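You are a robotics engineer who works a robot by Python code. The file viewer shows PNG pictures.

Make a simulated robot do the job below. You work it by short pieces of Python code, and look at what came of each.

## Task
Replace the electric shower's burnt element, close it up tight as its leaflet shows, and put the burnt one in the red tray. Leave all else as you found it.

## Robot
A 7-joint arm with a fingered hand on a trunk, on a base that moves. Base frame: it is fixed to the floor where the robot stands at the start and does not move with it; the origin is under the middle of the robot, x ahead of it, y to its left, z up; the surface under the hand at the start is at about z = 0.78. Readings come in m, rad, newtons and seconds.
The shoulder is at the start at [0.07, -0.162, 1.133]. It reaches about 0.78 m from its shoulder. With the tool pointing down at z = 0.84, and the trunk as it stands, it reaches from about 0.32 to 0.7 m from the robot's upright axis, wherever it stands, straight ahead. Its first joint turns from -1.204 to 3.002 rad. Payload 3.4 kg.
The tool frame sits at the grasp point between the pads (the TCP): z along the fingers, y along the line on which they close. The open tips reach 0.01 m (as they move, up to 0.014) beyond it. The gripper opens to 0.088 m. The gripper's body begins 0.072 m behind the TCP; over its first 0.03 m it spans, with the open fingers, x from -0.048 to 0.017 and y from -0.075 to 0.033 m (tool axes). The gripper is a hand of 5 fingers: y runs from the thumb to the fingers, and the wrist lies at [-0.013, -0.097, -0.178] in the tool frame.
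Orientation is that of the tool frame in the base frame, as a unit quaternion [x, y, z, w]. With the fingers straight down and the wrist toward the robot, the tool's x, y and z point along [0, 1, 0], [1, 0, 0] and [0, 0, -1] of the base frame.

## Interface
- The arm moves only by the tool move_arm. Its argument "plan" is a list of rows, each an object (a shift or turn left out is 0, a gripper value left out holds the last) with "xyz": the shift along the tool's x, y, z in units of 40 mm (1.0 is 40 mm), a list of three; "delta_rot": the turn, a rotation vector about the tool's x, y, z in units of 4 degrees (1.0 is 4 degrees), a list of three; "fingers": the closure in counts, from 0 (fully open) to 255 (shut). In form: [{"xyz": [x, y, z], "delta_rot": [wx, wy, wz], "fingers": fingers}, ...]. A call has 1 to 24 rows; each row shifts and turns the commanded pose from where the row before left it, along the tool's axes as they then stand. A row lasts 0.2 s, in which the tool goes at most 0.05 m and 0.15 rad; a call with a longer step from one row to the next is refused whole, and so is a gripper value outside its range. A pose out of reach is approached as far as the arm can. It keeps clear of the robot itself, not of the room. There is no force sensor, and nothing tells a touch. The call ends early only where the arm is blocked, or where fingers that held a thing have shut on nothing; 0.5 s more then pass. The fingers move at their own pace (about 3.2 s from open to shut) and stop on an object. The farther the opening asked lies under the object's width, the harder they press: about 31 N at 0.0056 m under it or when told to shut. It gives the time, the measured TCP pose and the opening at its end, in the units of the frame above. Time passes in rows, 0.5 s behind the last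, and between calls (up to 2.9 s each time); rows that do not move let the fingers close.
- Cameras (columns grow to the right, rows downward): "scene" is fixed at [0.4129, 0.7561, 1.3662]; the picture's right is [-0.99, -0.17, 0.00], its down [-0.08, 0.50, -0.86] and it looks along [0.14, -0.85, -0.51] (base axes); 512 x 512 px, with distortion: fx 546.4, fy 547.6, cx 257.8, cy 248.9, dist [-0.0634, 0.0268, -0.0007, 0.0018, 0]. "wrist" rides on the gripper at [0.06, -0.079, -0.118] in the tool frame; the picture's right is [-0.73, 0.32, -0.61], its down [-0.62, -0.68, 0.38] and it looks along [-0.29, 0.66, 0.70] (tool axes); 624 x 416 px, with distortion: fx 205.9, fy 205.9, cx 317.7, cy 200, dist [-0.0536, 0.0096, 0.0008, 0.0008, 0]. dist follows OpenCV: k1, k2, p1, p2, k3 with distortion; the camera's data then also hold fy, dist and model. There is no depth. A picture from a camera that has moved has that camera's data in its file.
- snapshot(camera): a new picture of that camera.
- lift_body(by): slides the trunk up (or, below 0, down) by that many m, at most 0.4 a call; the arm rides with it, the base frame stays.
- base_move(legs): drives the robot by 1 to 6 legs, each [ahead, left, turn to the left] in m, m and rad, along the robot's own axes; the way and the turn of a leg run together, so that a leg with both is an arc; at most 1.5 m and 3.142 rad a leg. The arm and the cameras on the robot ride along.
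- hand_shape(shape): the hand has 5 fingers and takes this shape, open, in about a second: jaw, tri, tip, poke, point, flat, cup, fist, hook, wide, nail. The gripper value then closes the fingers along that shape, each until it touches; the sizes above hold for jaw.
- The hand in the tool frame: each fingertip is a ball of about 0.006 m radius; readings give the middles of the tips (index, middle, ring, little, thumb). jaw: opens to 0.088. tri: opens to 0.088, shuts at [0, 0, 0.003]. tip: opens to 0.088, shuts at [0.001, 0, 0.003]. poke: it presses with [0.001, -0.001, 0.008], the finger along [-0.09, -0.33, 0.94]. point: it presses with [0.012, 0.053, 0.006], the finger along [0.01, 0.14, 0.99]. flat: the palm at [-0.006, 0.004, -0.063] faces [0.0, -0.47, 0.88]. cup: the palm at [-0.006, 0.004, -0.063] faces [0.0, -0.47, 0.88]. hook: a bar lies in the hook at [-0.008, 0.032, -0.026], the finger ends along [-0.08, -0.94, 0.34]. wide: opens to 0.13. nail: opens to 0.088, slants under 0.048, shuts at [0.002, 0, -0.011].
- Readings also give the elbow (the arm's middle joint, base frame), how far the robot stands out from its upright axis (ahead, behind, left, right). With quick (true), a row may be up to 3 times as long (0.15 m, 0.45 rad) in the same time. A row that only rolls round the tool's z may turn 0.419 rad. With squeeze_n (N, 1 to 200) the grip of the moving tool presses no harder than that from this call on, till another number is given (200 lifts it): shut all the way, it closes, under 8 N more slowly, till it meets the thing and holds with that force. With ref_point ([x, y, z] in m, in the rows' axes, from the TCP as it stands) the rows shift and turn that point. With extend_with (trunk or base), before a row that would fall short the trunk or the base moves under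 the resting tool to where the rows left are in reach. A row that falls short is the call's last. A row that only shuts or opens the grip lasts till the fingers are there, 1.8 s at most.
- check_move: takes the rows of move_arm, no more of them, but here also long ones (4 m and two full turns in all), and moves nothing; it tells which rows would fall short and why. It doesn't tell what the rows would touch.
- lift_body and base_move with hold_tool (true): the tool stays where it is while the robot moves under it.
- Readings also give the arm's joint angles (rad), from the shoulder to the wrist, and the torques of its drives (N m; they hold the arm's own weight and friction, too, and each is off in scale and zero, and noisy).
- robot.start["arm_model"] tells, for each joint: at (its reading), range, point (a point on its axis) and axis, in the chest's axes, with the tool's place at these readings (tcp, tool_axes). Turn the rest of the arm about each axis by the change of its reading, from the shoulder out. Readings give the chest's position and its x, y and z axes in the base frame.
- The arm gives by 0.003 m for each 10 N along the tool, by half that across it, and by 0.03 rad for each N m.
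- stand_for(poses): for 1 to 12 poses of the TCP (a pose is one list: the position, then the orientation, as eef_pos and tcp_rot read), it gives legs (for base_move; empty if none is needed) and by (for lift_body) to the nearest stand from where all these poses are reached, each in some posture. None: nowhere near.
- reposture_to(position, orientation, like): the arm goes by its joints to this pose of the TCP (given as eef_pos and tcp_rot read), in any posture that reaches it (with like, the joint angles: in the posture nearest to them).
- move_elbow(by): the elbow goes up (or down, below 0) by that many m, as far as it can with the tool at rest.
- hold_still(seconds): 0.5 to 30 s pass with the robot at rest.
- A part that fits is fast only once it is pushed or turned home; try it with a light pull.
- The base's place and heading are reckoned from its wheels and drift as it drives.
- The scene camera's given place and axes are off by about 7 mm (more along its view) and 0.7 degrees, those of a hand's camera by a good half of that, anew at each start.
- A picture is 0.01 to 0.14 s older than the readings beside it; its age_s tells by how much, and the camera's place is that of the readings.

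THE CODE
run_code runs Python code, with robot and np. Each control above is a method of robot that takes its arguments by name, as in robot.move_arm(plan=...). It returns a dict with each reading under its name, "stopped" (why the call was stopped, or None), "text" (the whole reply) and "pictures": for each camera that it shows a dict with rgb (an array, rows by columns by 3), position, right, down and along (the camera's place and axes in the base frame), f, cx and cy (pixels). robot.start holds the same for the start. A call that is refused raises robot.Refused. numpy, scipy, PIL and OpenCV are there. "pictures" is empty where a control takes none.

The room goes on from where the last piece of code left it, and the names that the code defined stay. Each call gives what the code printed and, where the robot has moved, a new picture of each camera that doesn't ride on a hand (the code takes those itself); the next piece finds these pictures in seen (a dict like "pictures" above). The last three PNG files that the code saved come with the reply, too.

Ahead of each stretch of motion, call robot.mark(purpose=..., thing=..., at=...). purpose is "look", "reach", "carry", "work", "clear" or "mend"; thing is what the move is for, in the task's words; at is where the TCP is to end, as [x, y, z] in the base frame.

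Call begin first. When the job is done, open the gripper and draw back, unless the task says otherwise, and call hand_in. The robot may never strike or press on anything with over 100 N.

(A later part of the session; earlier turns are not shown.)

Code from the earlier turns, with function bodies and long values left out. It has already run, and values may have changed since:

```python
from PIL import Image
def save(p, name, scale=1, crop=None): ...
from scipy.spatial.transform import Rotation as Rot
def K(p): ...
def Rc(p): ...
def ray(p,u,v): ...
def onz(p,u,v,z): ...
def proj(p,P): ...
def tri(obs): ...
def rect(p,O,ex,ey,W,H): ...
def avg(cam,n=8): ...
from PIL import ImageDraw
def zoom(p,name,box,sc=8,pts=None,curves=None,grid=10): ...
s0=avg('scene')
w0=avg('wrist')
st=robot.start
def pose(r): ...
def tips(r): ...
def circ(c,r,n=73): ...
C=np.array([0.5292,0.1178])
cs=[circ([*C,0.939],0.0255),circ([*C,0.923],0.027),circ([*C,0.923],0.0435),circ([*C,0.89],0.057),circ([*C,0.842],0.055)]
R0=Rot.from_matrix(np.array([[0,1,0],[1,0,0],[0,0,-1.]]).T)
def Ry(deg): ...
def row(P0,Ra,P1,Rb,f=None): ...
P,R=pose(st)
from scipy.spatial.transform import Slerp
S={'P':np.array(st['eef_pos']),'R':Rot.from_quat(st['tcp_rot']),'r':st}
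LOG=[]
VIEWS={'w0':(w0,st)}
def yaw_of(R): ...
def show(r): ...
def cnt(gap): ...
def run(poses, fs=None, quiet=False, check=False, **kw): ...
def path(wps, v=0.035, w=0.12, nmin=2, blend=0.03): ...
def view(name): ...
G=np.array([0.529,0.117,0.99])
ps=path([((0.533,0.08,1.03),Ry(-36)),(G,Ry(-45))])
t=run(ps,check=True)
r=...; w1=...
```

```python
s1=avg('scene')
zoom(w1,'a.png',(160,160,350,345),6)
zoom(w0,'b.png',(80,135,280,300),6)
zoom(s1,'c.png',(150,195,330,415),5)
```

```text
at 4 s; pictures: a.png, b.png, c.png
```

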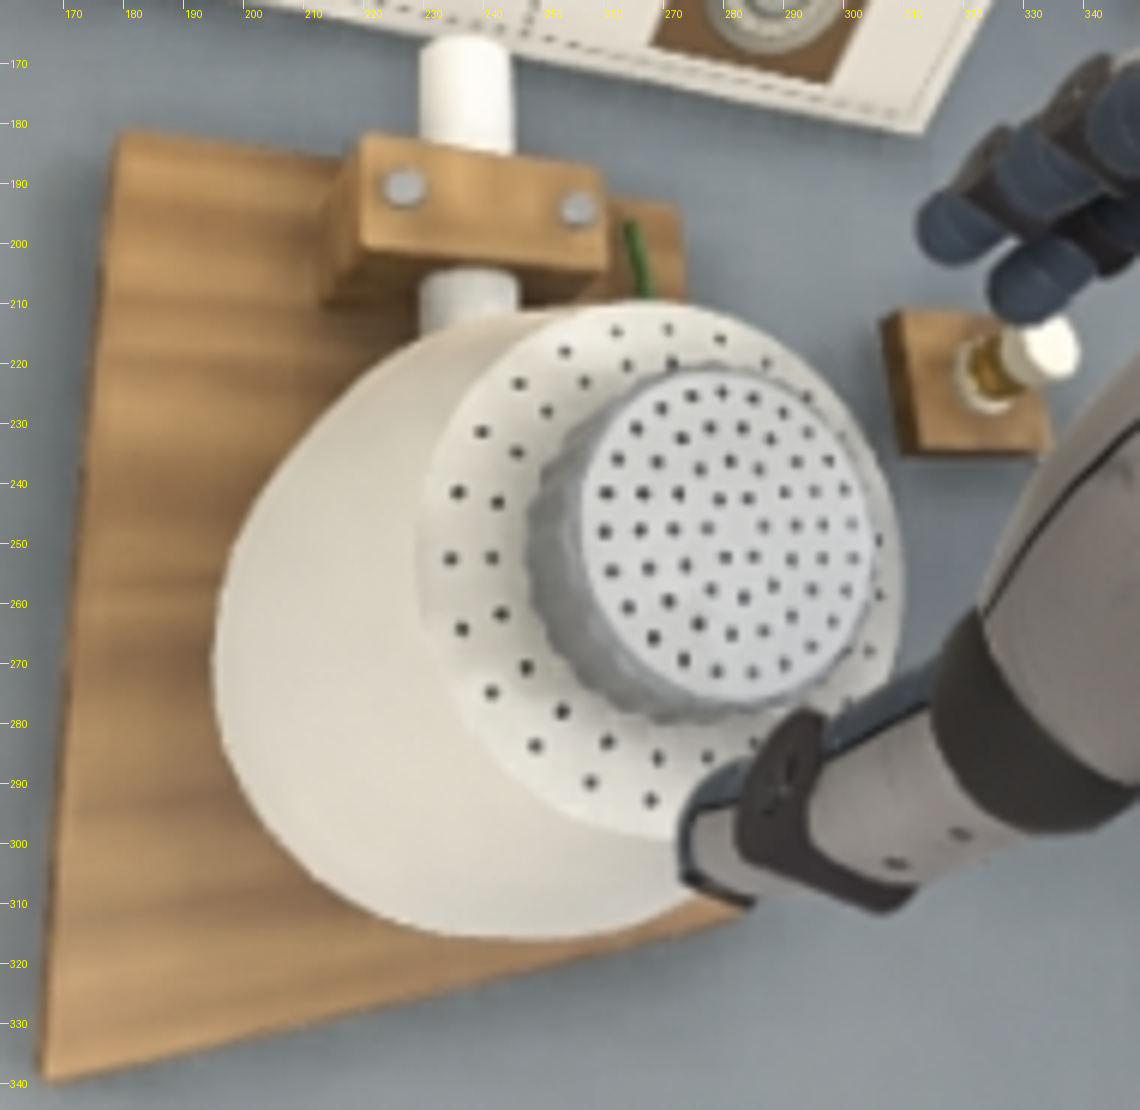

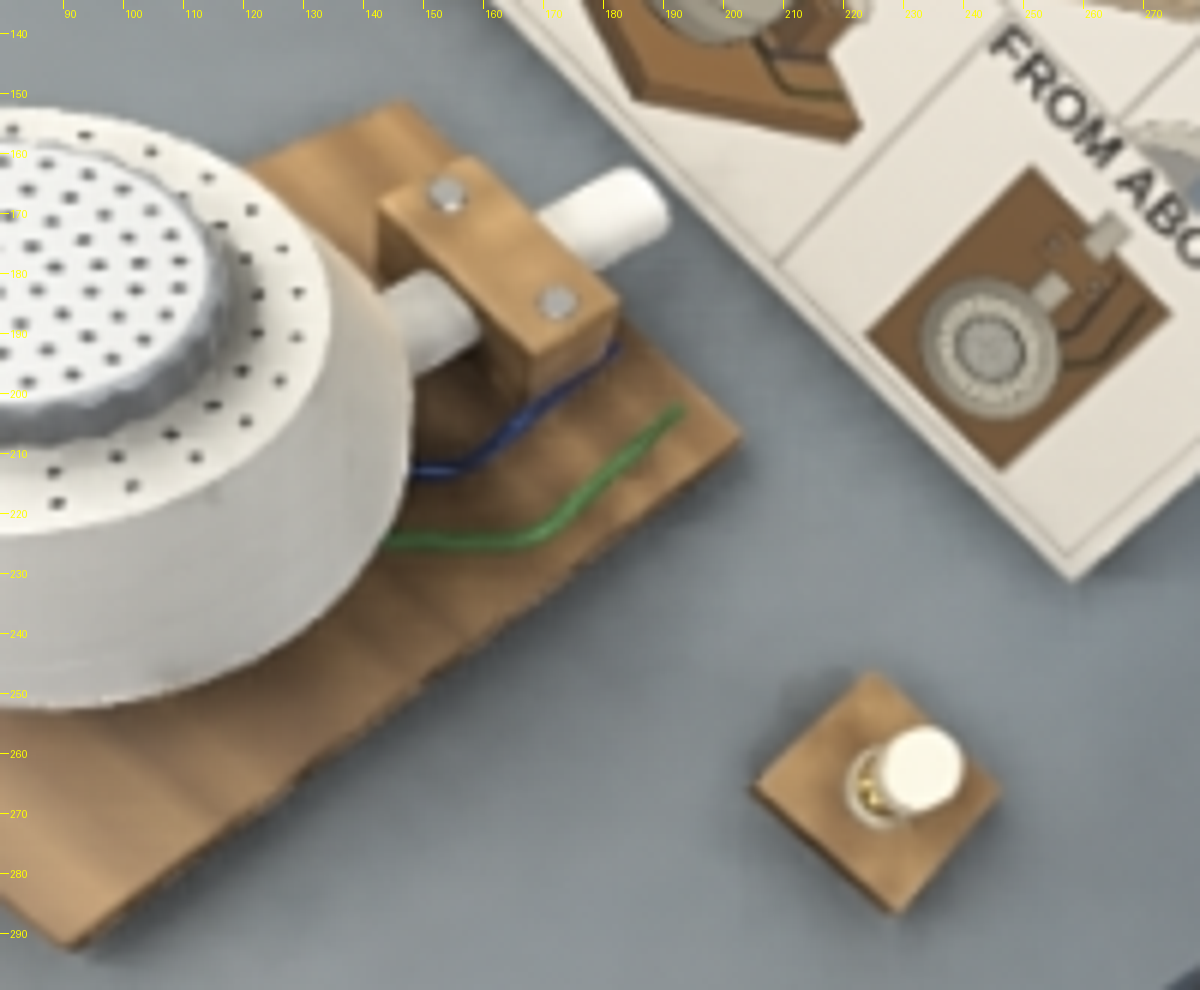

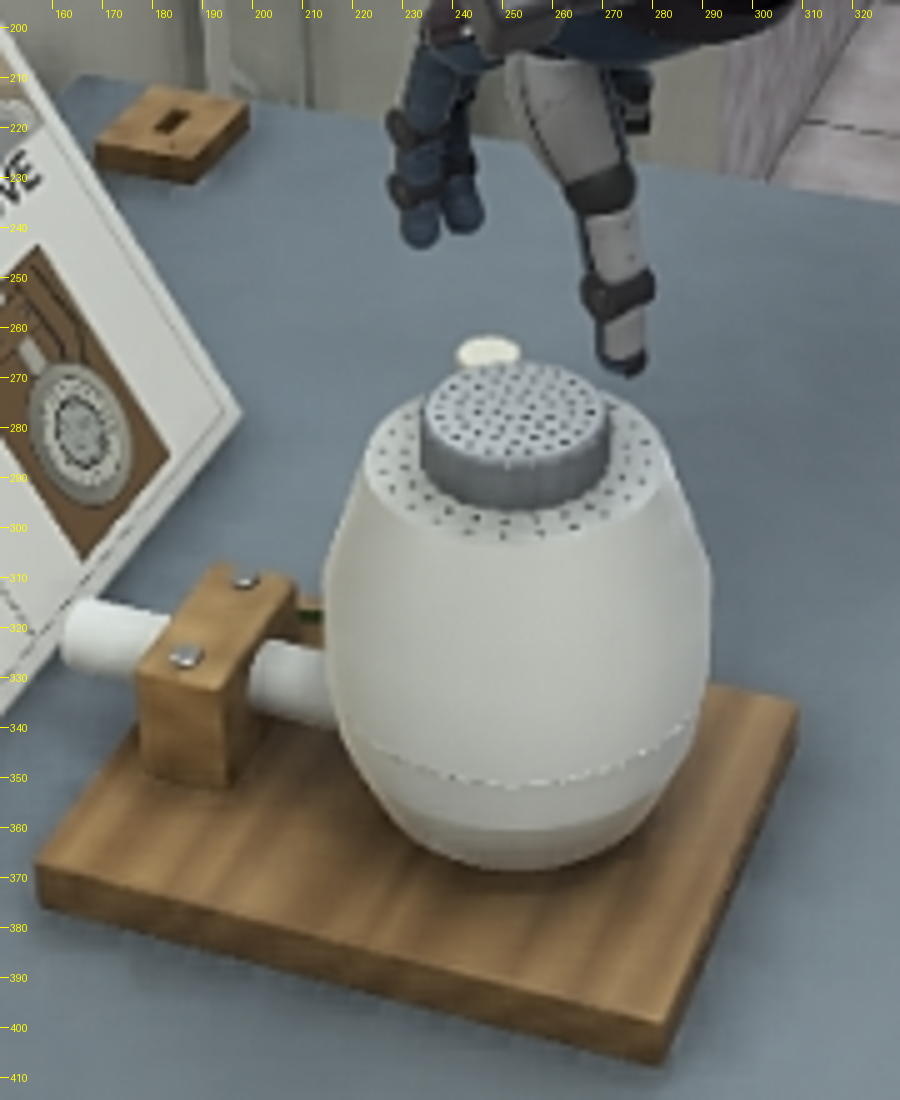

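```python
from scipy.optimize import least_squares
OBS={
'knob':{'w1':(282.2,247.4),'w0':(81.9,179.4),'s':(252.6,276.8)},
'scL':{'w1':(226.8,190.7),'w0':(154.2,166.7),'s':(186.7,325.5)},
'scR':{'w1':(255.7,194.3),'w0':(172.5,184.8),'s':(198.5,310.3)},
'bFL':{'w1':(179.5,181.3),'w0':(146.5,151),'s':(156.5,366.9)},
'bFR':{'w1':(272.8,193.5),'w0':(203.3,206.7)},
'bNL':{'w1':(166.7,339.8),'s':(282.5,398.9)},
'bNR':{'w0':(91.2,292.5),'s':(309.3,335.1)},
'lBR':{'w1':(313.2,181.8),'w0':(258.2,231.5),'s':(198.1,276.9)},
'lTR':{'w1':(386,44.5),'w0':(362,142),'s':(114,140.5)},
'lBL':{'w1':(29.5,125),'w0':(115.5,87.8),'s':(66.8,440.8)},
'el':{'w1':(334.5,217.2),'w0':(233.3,262.5),'s':(247.3,264.9)},
}
CAL={'s':np.zeros(6),'w':np.zeros(6)}
def corr(p,c=None):
    if c is None: c=CAL['w'] if p['f']<300 else CAL['s']
    q=dict(p);M=Rc(p);U,_,Vt=np.linalg.svd(M);M=U@Vt
    q['position']=np.array(p['position'])+M@c[:3];M2=M@Rot.from_rotvec(c[3:]).as_matrix()
    q['right'],q['down'],q['along']=M2.T;return q
EXTRA=[]
def BA(verbose=True):
    names=list(OBS);g=lambda k:s0 if k=='s' else VIEWS[k][0]
    X0=np.array([tri([(g(k),*uv) for k,uv in OBS[n].items()])[0] for n in names])
    def res(x):
        cams={k:corr(g(k),x[:6] if k=='s' else x[6:12]) for k in ['s']+list(VIEWS)}
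        X=dict(zip(names,x[12:].reshape(-1,3)));e=[]
        for n in names:
            for k,uv in OBS[n].items(): e+=list((proj(cams[k],X[n])[0]-uv)/0.5)
        e+=list(x[:3]/0.005)+list(x[3:6]/0.008)+list(x[6:9]/0.003)+list(x[9:12]/0.005)
        zs=[X[n][2] for n in ('bFL','bFR','bNL','bNR')];e+=list((zs-np.mean(zs))/0.0005)
        for f in EXTRA: e+=list(f(X,cams))
        return np.array(e)
    so=least_squares(res,np.r_[np.zeros(12),X0.ravel()],loss='soft_l1',x_scale=0.01)
    CAL['s'],CAL['w']=so.x[:6],so.x[6:12];X=dict(zip(names,so.x[12:].reshape(-1,3)))
    sd=np.sqrt(np.diag(np.linalg.inv(so.jac.T@so.jac)))
    if verbose:
        print(CAL,'rms',np.sqrt(np.mean(so.fun**2)),'sd',sd[:12])
        for i,n in enumerate(names): print(n,X[n],sd[12+3*i:15+3*i])
    return X
X=BA()
print(tri([(w0,81.9,179.4),(w1,282.2,247.4)]))
zoom(corr(s1),'a.png',(215,195,300,300),9,pts=proj(corr(s1),tips(S['r'])))
zoom(corr(w1),'b.png',(250,170,370,330),6,pts=proj(corr(w1),tips(S['r'])))
```

```text
{'s': array([-0.0004, -0.0019,  0.0027,  0.0018, -0.0029,  0.    ]), 'w': array([ 0.0015,  0.0009,  0.0009, -0.0004,  0.0043,  0.0023])} rms 0.372973478084763 sd [0.0035 0.0038 0.0044 0.0041 0.0039 0.0038 0.0022 0.0021 0.0024 0.0033
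 0.0038 0.0038]
knob [0.5321 0.1136 0.9408] [0.0015 0.0012 0.0034]
scL [0.6347 0.1179 0.8425] [0.0012 0.0011 0.0039]
scR [0.6276 0.0768 0.8426] [0.0012 0.0011 0.0039]
bFL [0.672  0.1662 0.7958] [0.0012 0.001  0.004 ]
bFR [0.648  0.0191 0.7959] [0.0014 0.0014 0.004 ]
bNL [0.4753 0.1989 0.7958] [0.002  0.0016 0.004 ]
bNR [0.4512 0.0508 0.7957] [0.0019 0.0017 0.004 ]
lBR [ 0.6804 -0.1036  0.7837] [0.0015 0.002  0.0046]
lTR [ 0.829  -0.1287  1.0427] [0.0018 0.0018 0.0036]
lBL [0.7512 0.3114 0.7812] [0.0015 0.0014 0.0042]
el [ 0.5789 -0.0867  0.8311] [0.0016 0.0018 0.0043]
(array([0.5318, 0.1162, 0.9409]), [0.0015, 0.0015])
at 4 s; pictures: a.png, b.png
```

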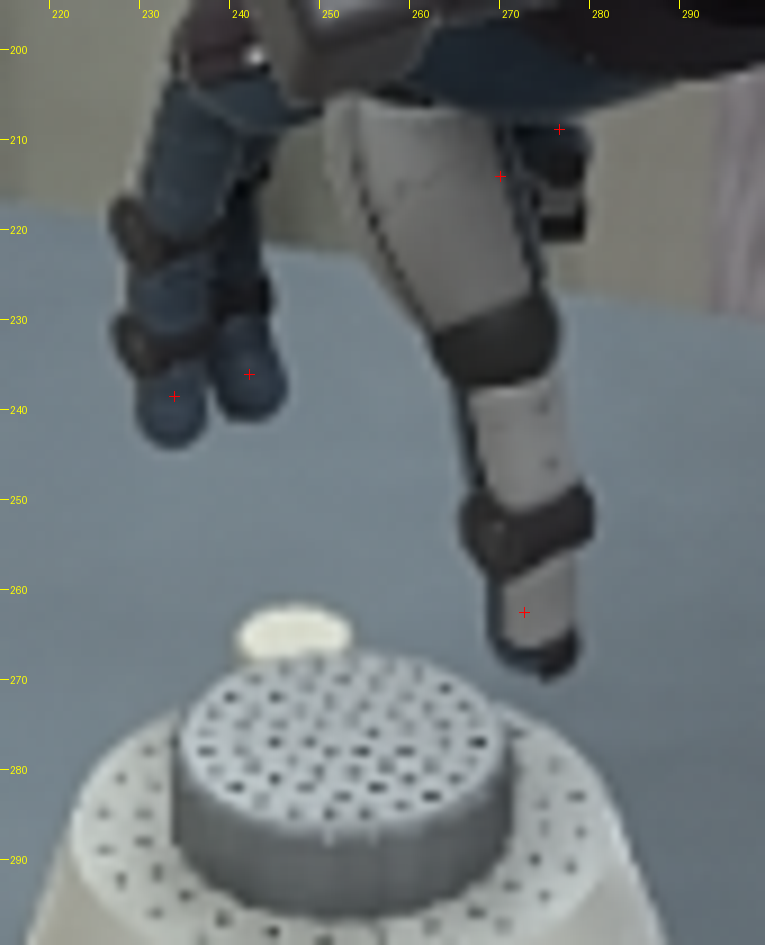

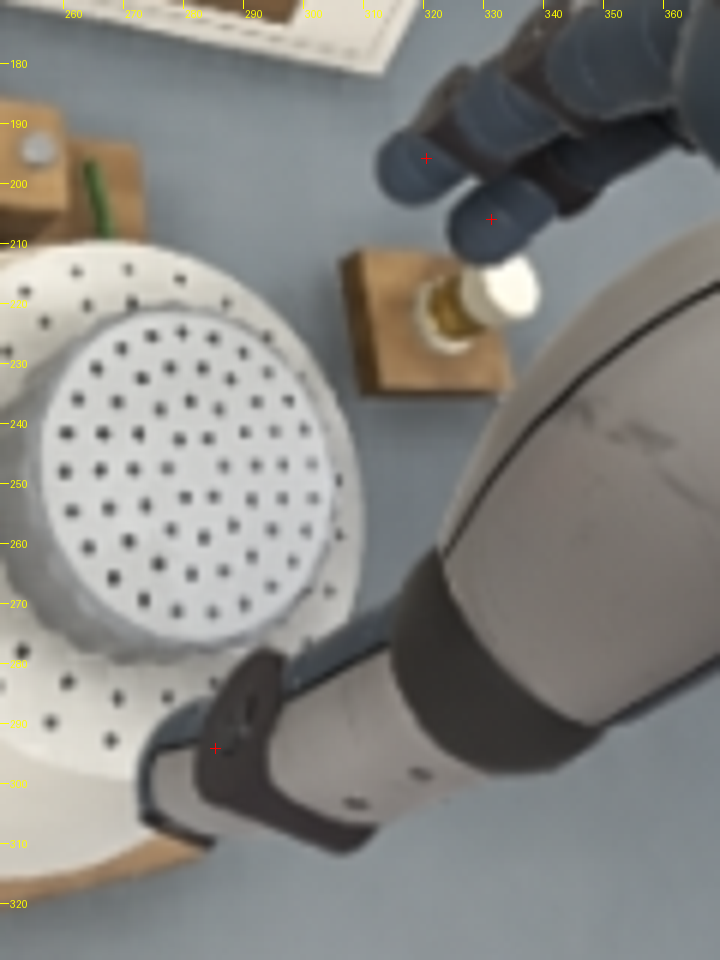

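```python
C=np.array([0.532,0.1138])
S['P']=np.array(S['r']['eef_pos'])
robot.mark(purpose='reach',thing="shower's cover",at=[*C,0.9375])
r=run(path([((*C,0.9375),Ry(-45))],v=0.02),cnt(0.068))
w2=view('w2');s2=avg('scene')
zoom(corr(s2),'a.png',(215,225,300,320),9,pts=proj(corr(s2),tips(S['r'])))
zoom(corr(w2),'b.png',(240,160,380,320),6,pts=np.r_[proj(corr(w2),tips(S['r'])),proj(corr(w2),X['knob'])])
```

```text
t 4.9 P [0.5323 0.1156 0.9377] dP [0.3 1.8 0.2] yaw -44.97 dR [0.   0.   0.03] gap 0.0679 stop None
   tips [[0.007, 0.04, 0.0029], [-0.0063, 0.0397, 0.0034], [-0.0007, -0.0404, 0.0026]] 
   q [1.936, -0.333, -2.22, 1.145, -1.461, 1.407, -0.981] tau [13.62, 1.04, 2.35, -2.53, -0.29, 0.11, 0.03]
at 5 s; pictures: scene, a.png, b.png
```

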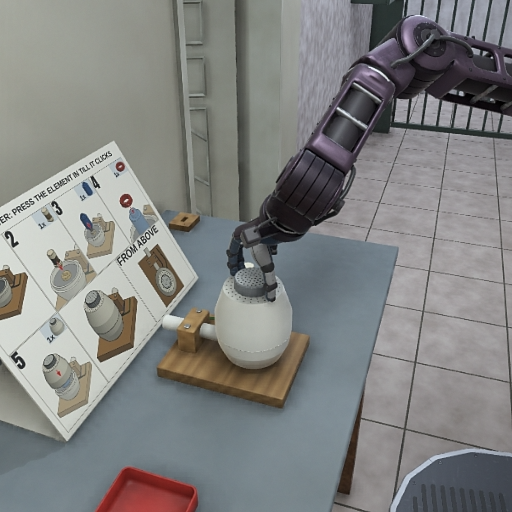

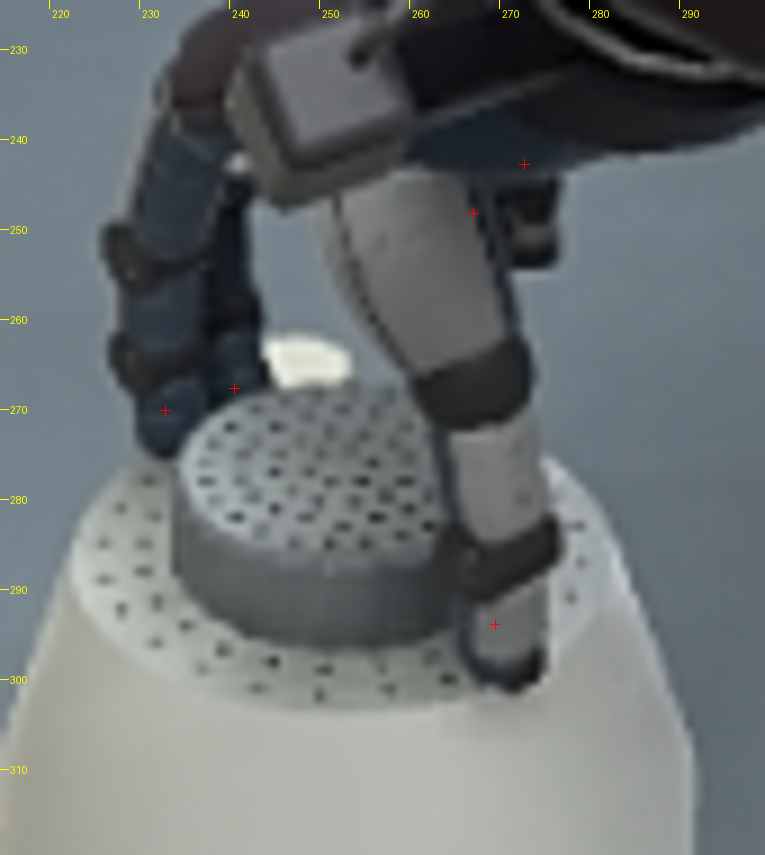

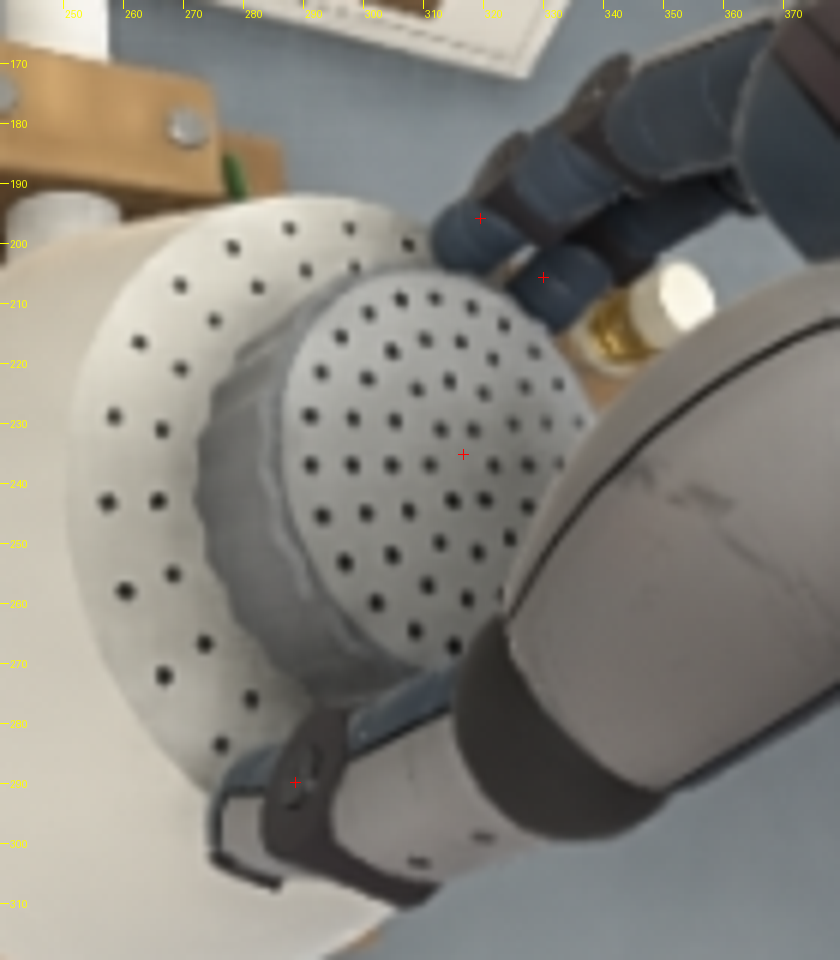

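```python
robot.mark(purpose='reach',thing="shower's cover",at=[*C,0.936])
Pg=np.array([*C,0.936])
r=run([(Pg,Ry(-45)),(Pg,Ry(-45))],[cnt(0.06),255])
print(r['text'])
print(tips(r)[[0,1,4]])
def tipcircle(r):
    T=np.array(r['fingertips'])[[0,1,4],:2]
    A=2*(T[1:]-T[0]);b=(T[1:]**2).sum(1)-(T[0]**2).sum();c=np.linalg.solve(A,b)
    P,R=pose(r);return c,np.linalg.norm(T[0]-c),P+R.apply([*c,0])
print(tipcircle(r))
w3=view('w3');s3=avg('scene')
zoom(corr(s3),'a.png',(215,225,300,320),9,pts=proj(corr(s3),tips(S['r'])))
zoom(corr(w3),'b.png',(240,160,380,320),6,pts=np.r_[proj(corr(w3),tips(S['r'])),proj(corr(w3),X['knob'])])
```

```text
t 6.0 P [0.5309 0.1132 0.9373] dP [-1.1 -0.6  1.3] yaw -44.97 dR [ 0.15 -0.06  0.03] gap 0.0383 stop None
   tips [[0.0088, 0.0296, 0.0036], [-0.0075, 0.0304, 0.0029], [-0.0004, -0.0277, 0.0028]] 
   q [1.937, -0.33, -2.22, 1.152, -1.461, 1.405, -0.976] tau [12.15, 1.04, 2.23, -2.84, -0.22, 0.11, -0.08]
time_s: 6.0
eef_pos: [0.5309, 0.1132, 0.9373]
tcp_rot: [0.924, 0.383, 0.001, -0.001]
finger_gap: 0.0383
shape: tri
fingertips: [[0.0088, 0.0296, 0.0036], [-0.0075, 0.0304, 0.0029], [-0.0208, -0.006, -0.0505], [-0.0299, -0.0067, -0.0562], [-0.0004, -0.0277, 0.0028]]
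joint angles: [1.937, -0.33, -2.22, 1.152, -1.461, 1.405, -0.976]
joint torques: [12.15, 1.04, 2.23, -2.84, -0.22, 0.11, -0.08]
elbow: [0.3397, -0.0405, 1.2187]
joints allow a turn about the tool's z of: [0.0, -1.571]
trunk travel left (down, up): [-0.619, 0.321]
robot x, y, heading: [0.0003, -0.0004, 0.001]
stands out: [0.577, 0.261, 0.261, 0.261]
chest position: [-0.0001, 0.0001, 1.1333]
chest axes: [[1.0, 0.0, -0.0004], [0.0, 1.0, 0.0003], [0.0004, -0.0003, 1.0]]
[[0.5581 0.0985 0.9337]
 [0.5471 0.0864 0.9343]
 [0.511  0.1325 0.9345]]
(array([-0.0007,  0.0017]), np.float64(0.02944458225199322), array([0.5316, 0.1114, 0.9373]))
at 6 s; pictures: scene, a.png, b.png
```

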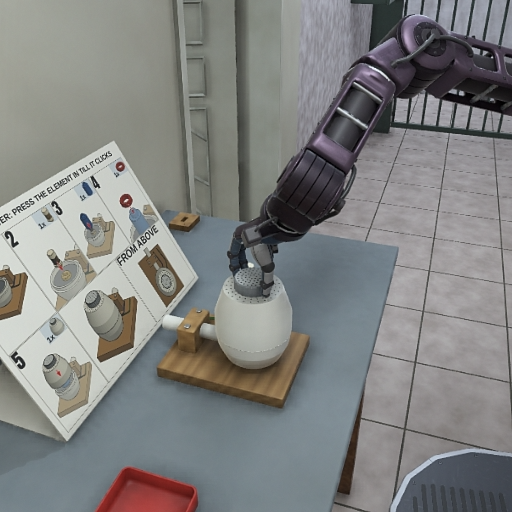

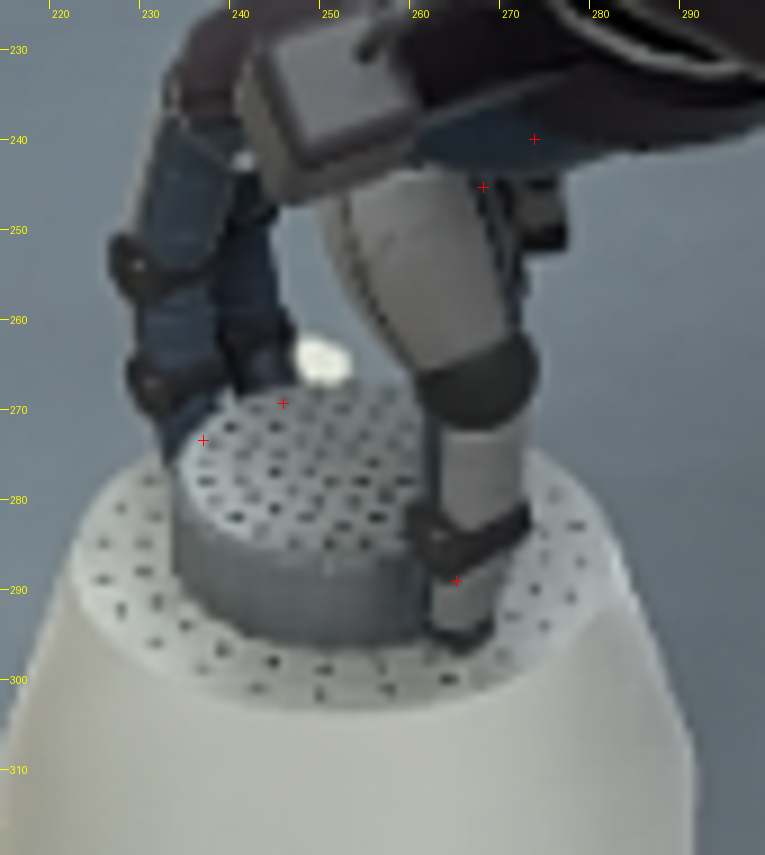

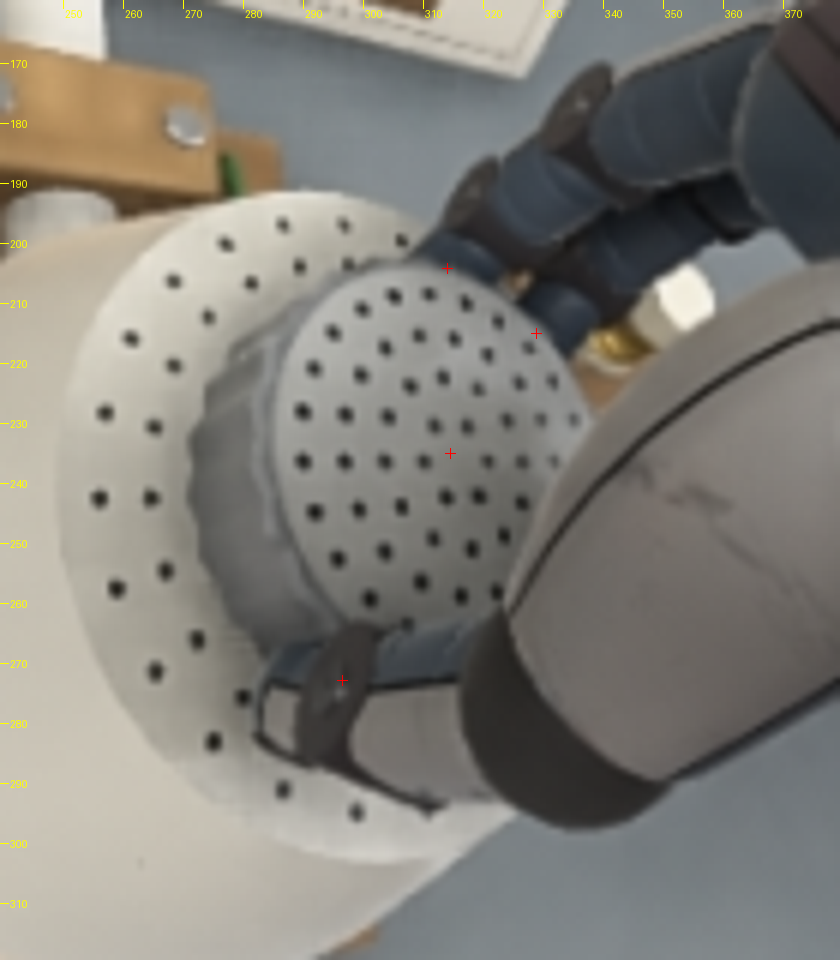

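```python
robot.mark(purpose='work',thing="shower's cover",at=[*C,0.937])
def turn(y0,y1,z0,z1,step=8,Cc=None):
    Cc=C if Cc is None else Cc
    n=int(np.ceil(abs(y1-y0)/step))+1;wt=np.ones(n);wt[0]=wt[-1]=0.5;t=np.cumsum(wt)/wt.sum()
    return [(np.array([*Cc,z0+(z1-z0)*k]),Ry(y0+(y1-y0)*k)) for k in t]
r=run(turn(-45,-23,0.936,0.9362,step=6))
print(tipcircle(r))
w4=view('w4');s4=avg('scene')
zoom(s4,'a.png',(150,195,330,415),5,pts=[OBS[k]['s'] for k in ('bFL','bNL','bNR','scL','scR')])
zoom(corr(w4),'b.png',(240,160,380,320),6,pts=np.r_[proj(corr(w4),tips(S['r'])),proj(corr(w4),X['knob'])])
```

```text
t 7.6 P [0.5316 0.1128 0.9375] dP [-0.4 -1.   1.3] yaw -23.57 dR [ 0.03 -0.25 -0.57] gap 0.0377 stop None
   tips [[0.0079, 0.0299, 0.0025], [-0.0077, 0.0294, 0.0025], [0.0017, -0.0285, 0.0029]] 
   q [1.854, -0.136, -2.012, 1.386, -1.824, 1.382, -1.159] tau [14.03, -0.03, 3.53, -2.13, -0.41, -0.24, -0.26]
(array([0.001 , 0.0011]), np.float64(0.029609756040803497), array([0.533 , 0.1133, 0.9375]))
at 8 s; pictures: scene, a.png, b.png
```

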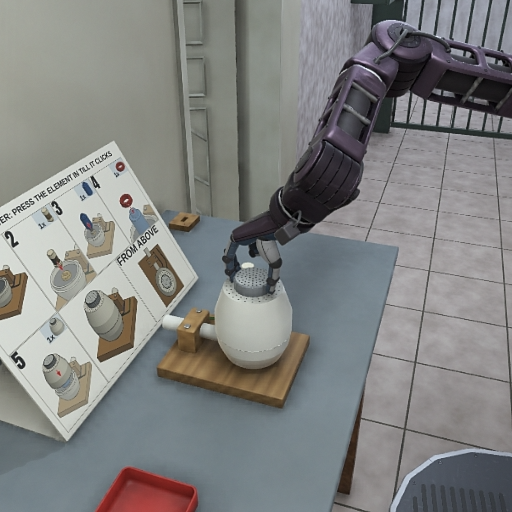

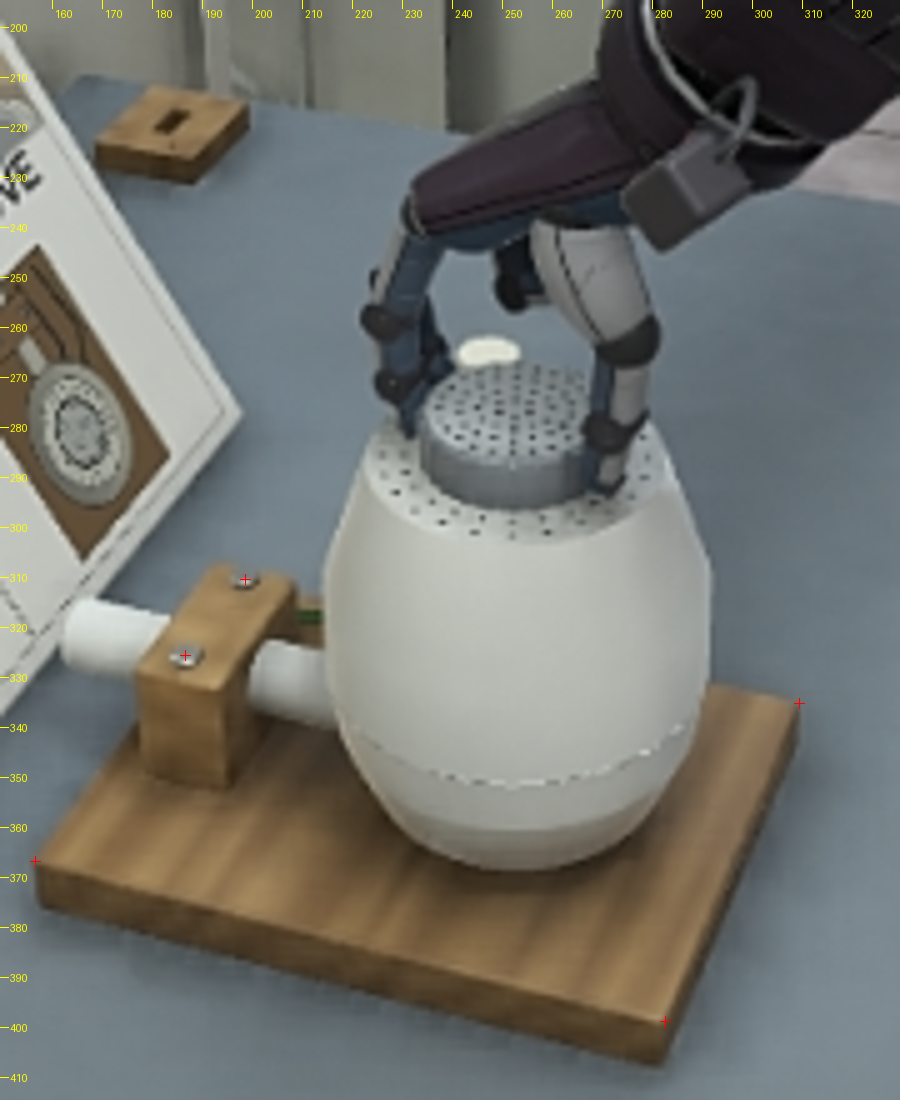

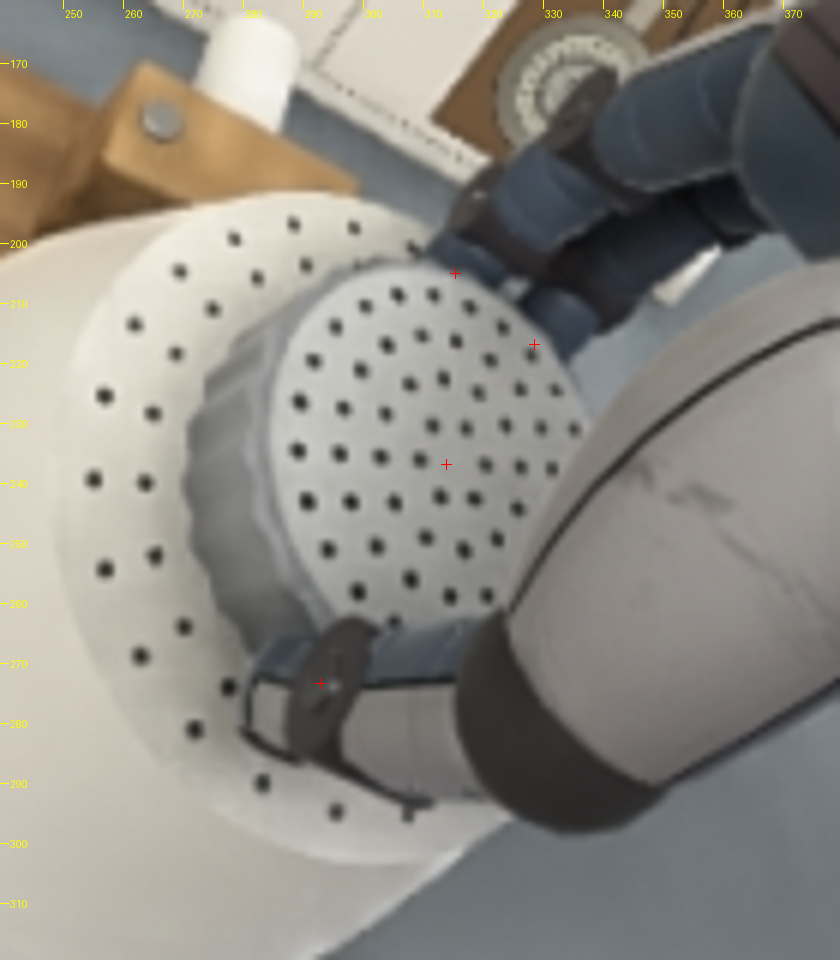

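```python
for ye in (75,70,65,60,55):
    ps=turn(-23,ye,0.9362,0.9375)
    if 'every row' in run(ps,check=True): break
ye-=3
r=run(turn(-23,ye,0.9362,0.9375,step=8))
print(ye,tipcircle(r))
w5=view('w5');s5=avg('scene')
zoom(s5,'a.png',(150,195,330,415),5,pts=[OBS[k]['s'] for k in ('bFL','bNL','bNR','scL','scR')])
zoom(corr(w5),'b.png',(240,160,380,320),6,pts=np.r_[proj(corr(w5),tips(S['r'])),proj(corr(w5),X['knob'])])
save(w5,'c.png',2)
```

```text
14 would fall short: row 13, 14 (row 13: joint 7 at its end (1 is at the shoulder); short by 0.0 m and 0.14 rad; another posture of the arm reaches the last pose; with extend_with the robot looks for a place from which the rows are in reach)
13 would fall short: row 12, 13 (row 12: joint 7 at its end (1 is at the shoulder); short by 0.001 m and 0.052 rad; another posture of the arm reaches the last pose; with extend_with the robot looks for a place from which the rows are in reach)
12 every row is in reach
t 10.4 P [0.5335 0.1131 0.9382] dP [ 1.5 -0.7  0.7] yaw 61.76 dR [ 0.25 -0.42 -0.24] gap 0.0378 stop None
   tips [[0.0066, 0.0306, 0.0035], [-0.0077, 0.0294, 0.0025], [0.0016, -0.0289, 0.0034]] 
   q [1.693, 0.234, -1.813, 1.457, -1.538, 0.728, -2.969] tau [13.93, -1.63, 4.32, -0.55, 0.14, -0.38, -0.09]
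62 (array([0.0019, 0.001 ]), np.float64(0.029937826511328744), array([0.5323, 0.1149, 0.9382]))
at 10 s; pictures: scene, a.png, b.png, c.png
```

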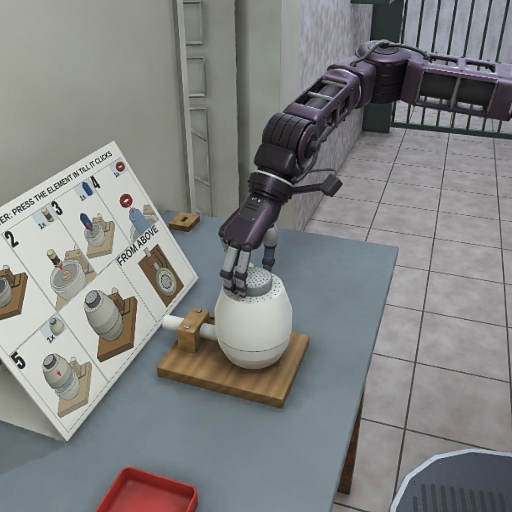

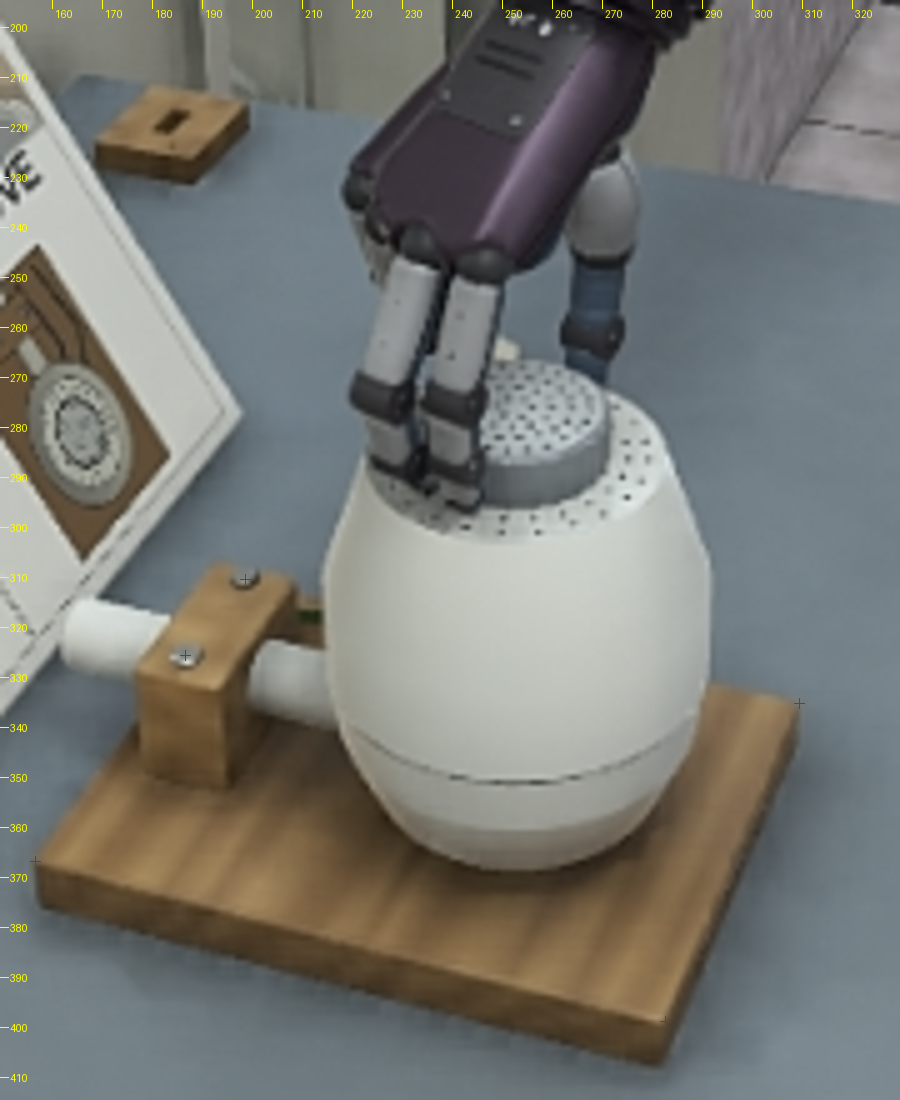

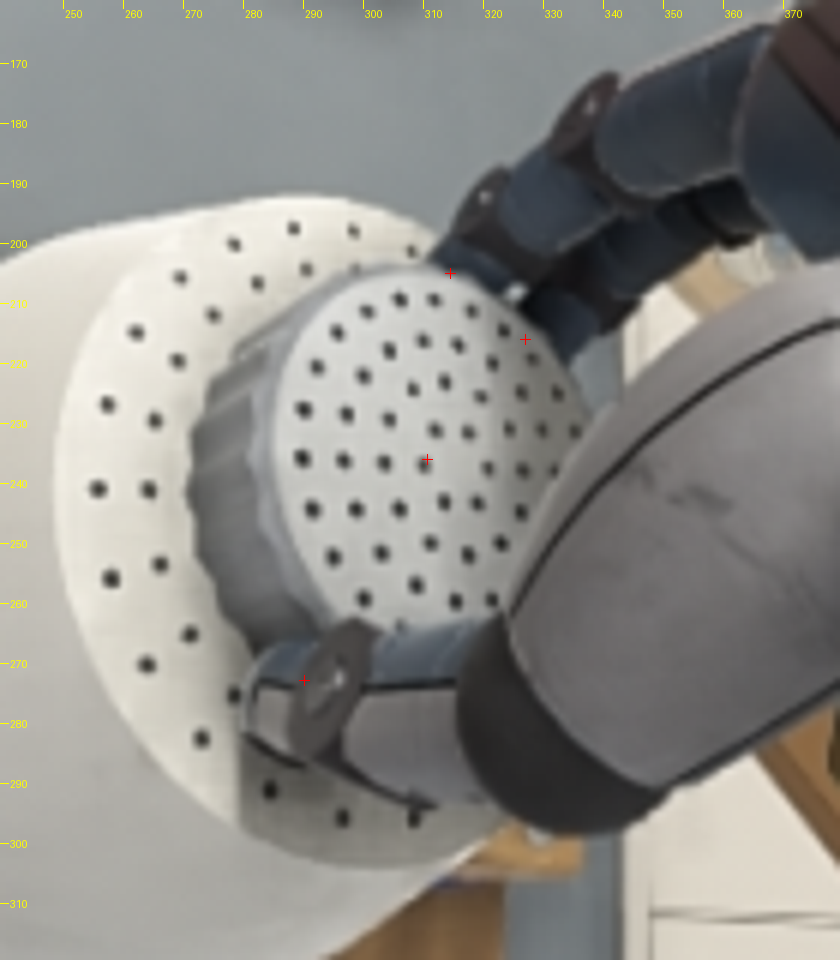

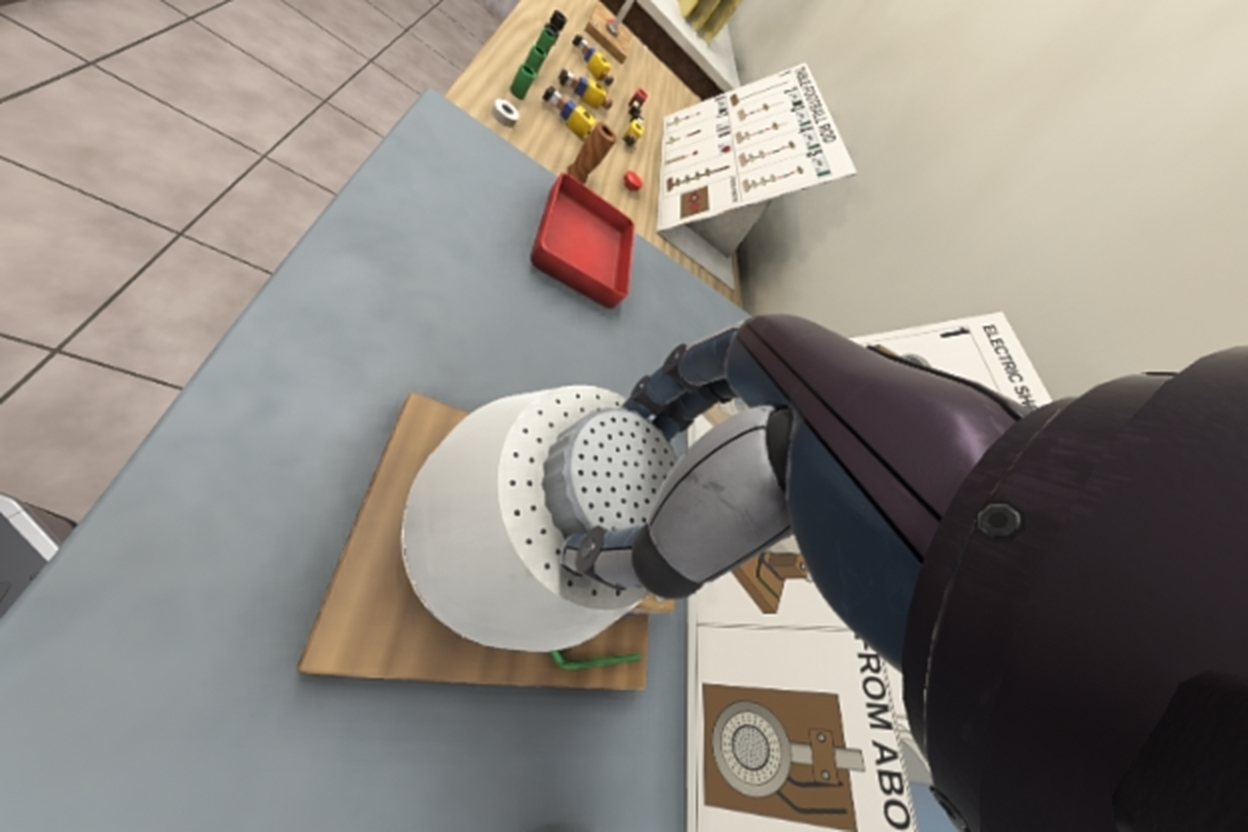

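```python
def seam(p):
    g=p['rgb'].astype(float).mean(2)
    return g[340:358,249:256].mean(1).round(0)
print(seam(s0));print(seam(s5))
r=run([(np.array([*C,0.939]),Ry(62)),(np.array([*C,0.9405]),Ry(62))])
w6=view('w6');s6=avg('scene');print(seam(s6))
zoom(s6,'a.png',(150,195,330,415),5,pts=[OBS[k]['s'] for k in ('bFL','bNL','bNR','scL','scR')])
zoom(corr(w6),'b.png',(240,160,380,320),6)
```

```text
[183. 181. 180. 179. 178. 177. 176. 175. 173. 172. 171. 172. 162. 156.
 156. 156. 155. 154.]
[182. 181. 180. 179. 178. 177. 176. 174. 173. 173. 177. 103. 157. 158.
 156. 156. 155. 154.]
t 11.0 P [0.5332 0.1131 0.9384] dP [ 1.2 -0.7 -2.1] yaw 61.87 dR [ 0.08 -0.14 -0.13] gap 0.038 stop None
   tips [[0.0066, 0.0291, 0.0042], [-0.0068, 0.0287, 0.0031], [-0.0001, -0.0293, 0.0021]] 
   q [1.695, 0.236, -1.812, 1.459, -1.532, 0.733, -2.971] tau [17.67, -0.68, 5.68, -1.33, -0.03, -0.45, -0.1]
[182. 181. 180. 179. 178. 177. 176. 174. 173. 174. 178.  97. 157. 158.
 156. 155. 155. 154.]
at 11 s; pictures: scene, a.png, b.png
```

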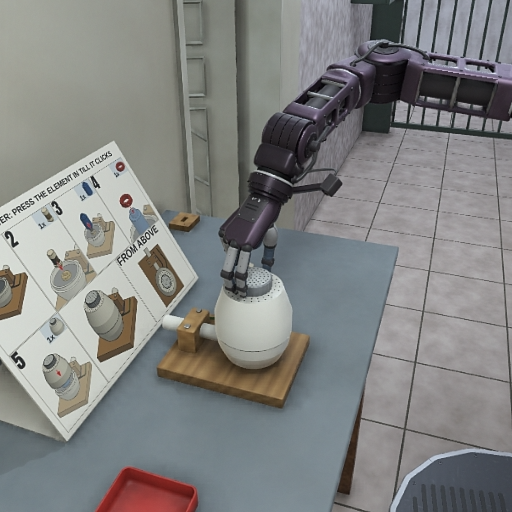

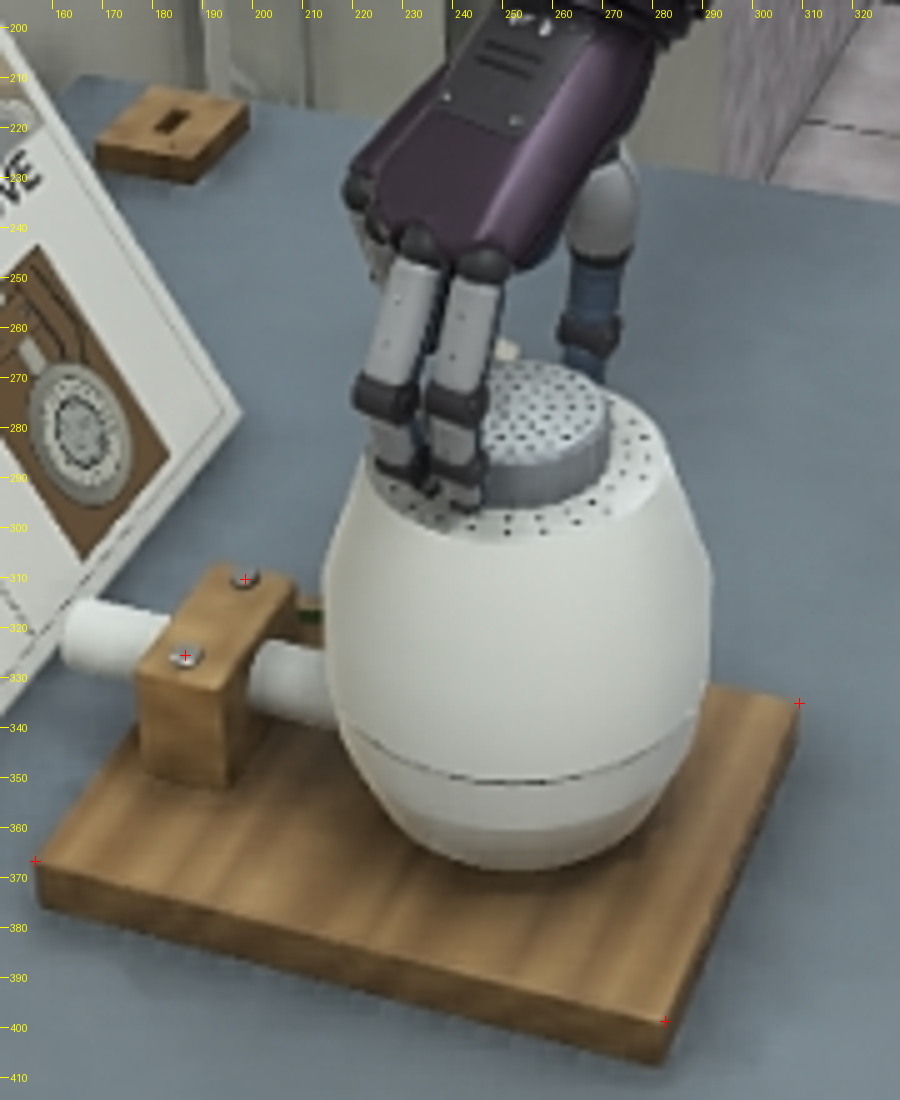

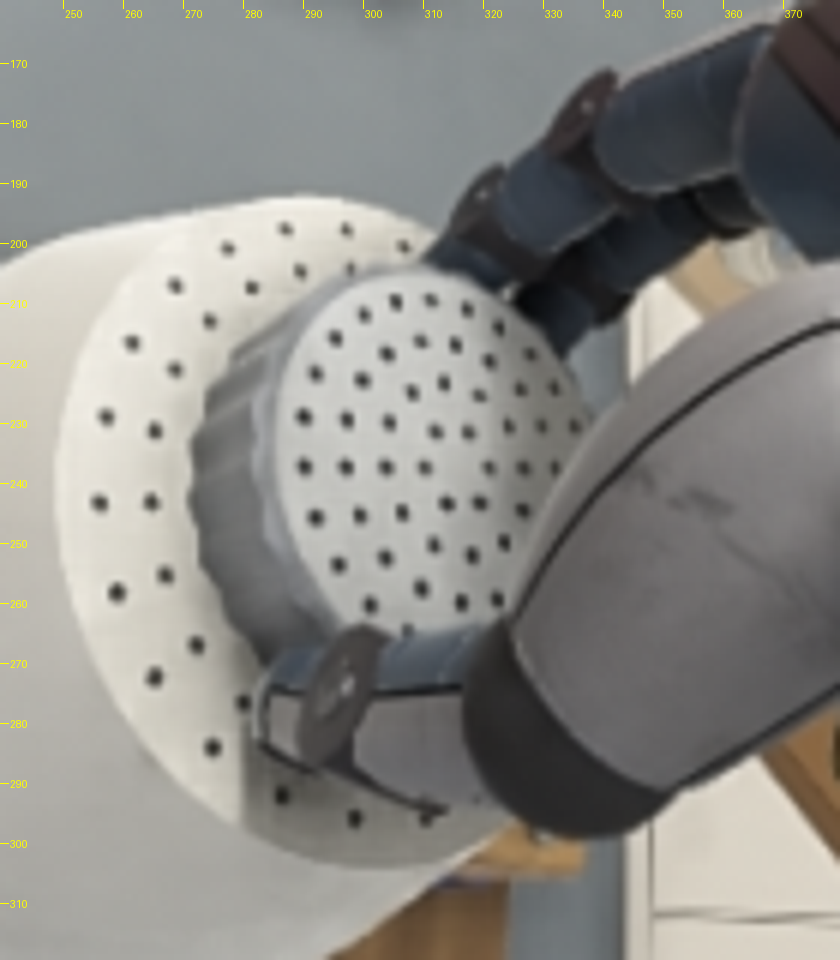

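```python
def clean(d):
    d['xyz']=[0.0 if abs(x)<1e-7 else x for x in d['xyz']];d['delta_rot']=[0.0 if abs(x)<1e-7 else x for x in d['delta_rot']];return d
_row=row
def row(P0,Ra,P1,Rb,f=None): return clean(_row(P0,Ra,P1,Rb,f))
def regrip(y0,y1,z):
    P=np.array([*C,z])
    ps=[(P,Ry(y0)),(P,Ry(y0))]+turn(y0,y1,z,z,step=12)+[(P,Ry(y1))]
    fs=[cnt(0.072)]*(len(ps)-2)+[cnt(0.066),255]
    assert 'every row' in run(ps,check=True)
    return run(ps,fs)
robot.mark(purpose='work',thing="shower's cover",at=[*C,0.941])
r=regrip(62,-45,0.937);print(tipcircle(r))
wa=view('w7')
ps=turn(-45,62,0.937,0.9415)
assert 'every row' in run(ps,check=True)
r=run(ps);print(tipcircle(r))
wb=view('w8');s=avg('scene');print(seam(s))
zoom(s,'a.png',(150,195,330,415),5,pts=[OBS[k]['s'] for k in ('bFL','bNL','bNR','scL','scR')])
zoom(wa,'b.png',(240,160,380,320),5);zoom(wb,'c.png',(240,160,380,320),5)
```

```text
13 every row is in reach
t 15.5 P [0.5327 0.1121 0.9372] dP [ 0.7 -1.7  0.2] yaw -45.33 dR [-0.11 -0.04 -0.33] gap 0.0394 stop None
   tips [[0.0079, 0.0279, 0.0026], [-0.0073, 0.0278, 0.0035], [-0.0004, -0.0294, 0.0022]] 
   q [1.925, -0.319, -2.197, 1.15, -1.485, 1.429, -0.974] tau [13.23, 0.18, 3.08, -2.22, -0.16, -0.24, -0.02]
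(array([ 0.0005, -0.0003]), np.float64(0.029136379115148117), array([0.5329, 0.1126, 0.9372]))
15 every row is in reach
t 18.9 P [0.5339 0.1129 0.9407] dP [ 1.9 -0.9 -0.8] yaw 61.65 dR [ 0.06 -0.25 -0.35] gap 0.0371 stop None
   tips [[0.0049, 0.0285, 0.0032], [-0.0089, 0.0267, 0.0031], [0.0024, -0.031, 0.0031]] 
   q [1.719, 0.227, -1.848, 1.457, -1.508, 0.703, -2.967] tau [16.96, -2.14, 5.45, 0.71, 0.65, -0.22, 0.1]
(array([ 0.0018, -0.0012]), np.float64(0.029836744309136333), array([0.5318, 0.1127, 0.9407]))
[182. 181. 180. 179. 177. 176. 175. 174. 173. 174. 182.  57. 161. 158.
 156. 156. 155. 154.]
at 19 s; pictures: scene, a.png, b.png, c.png
```

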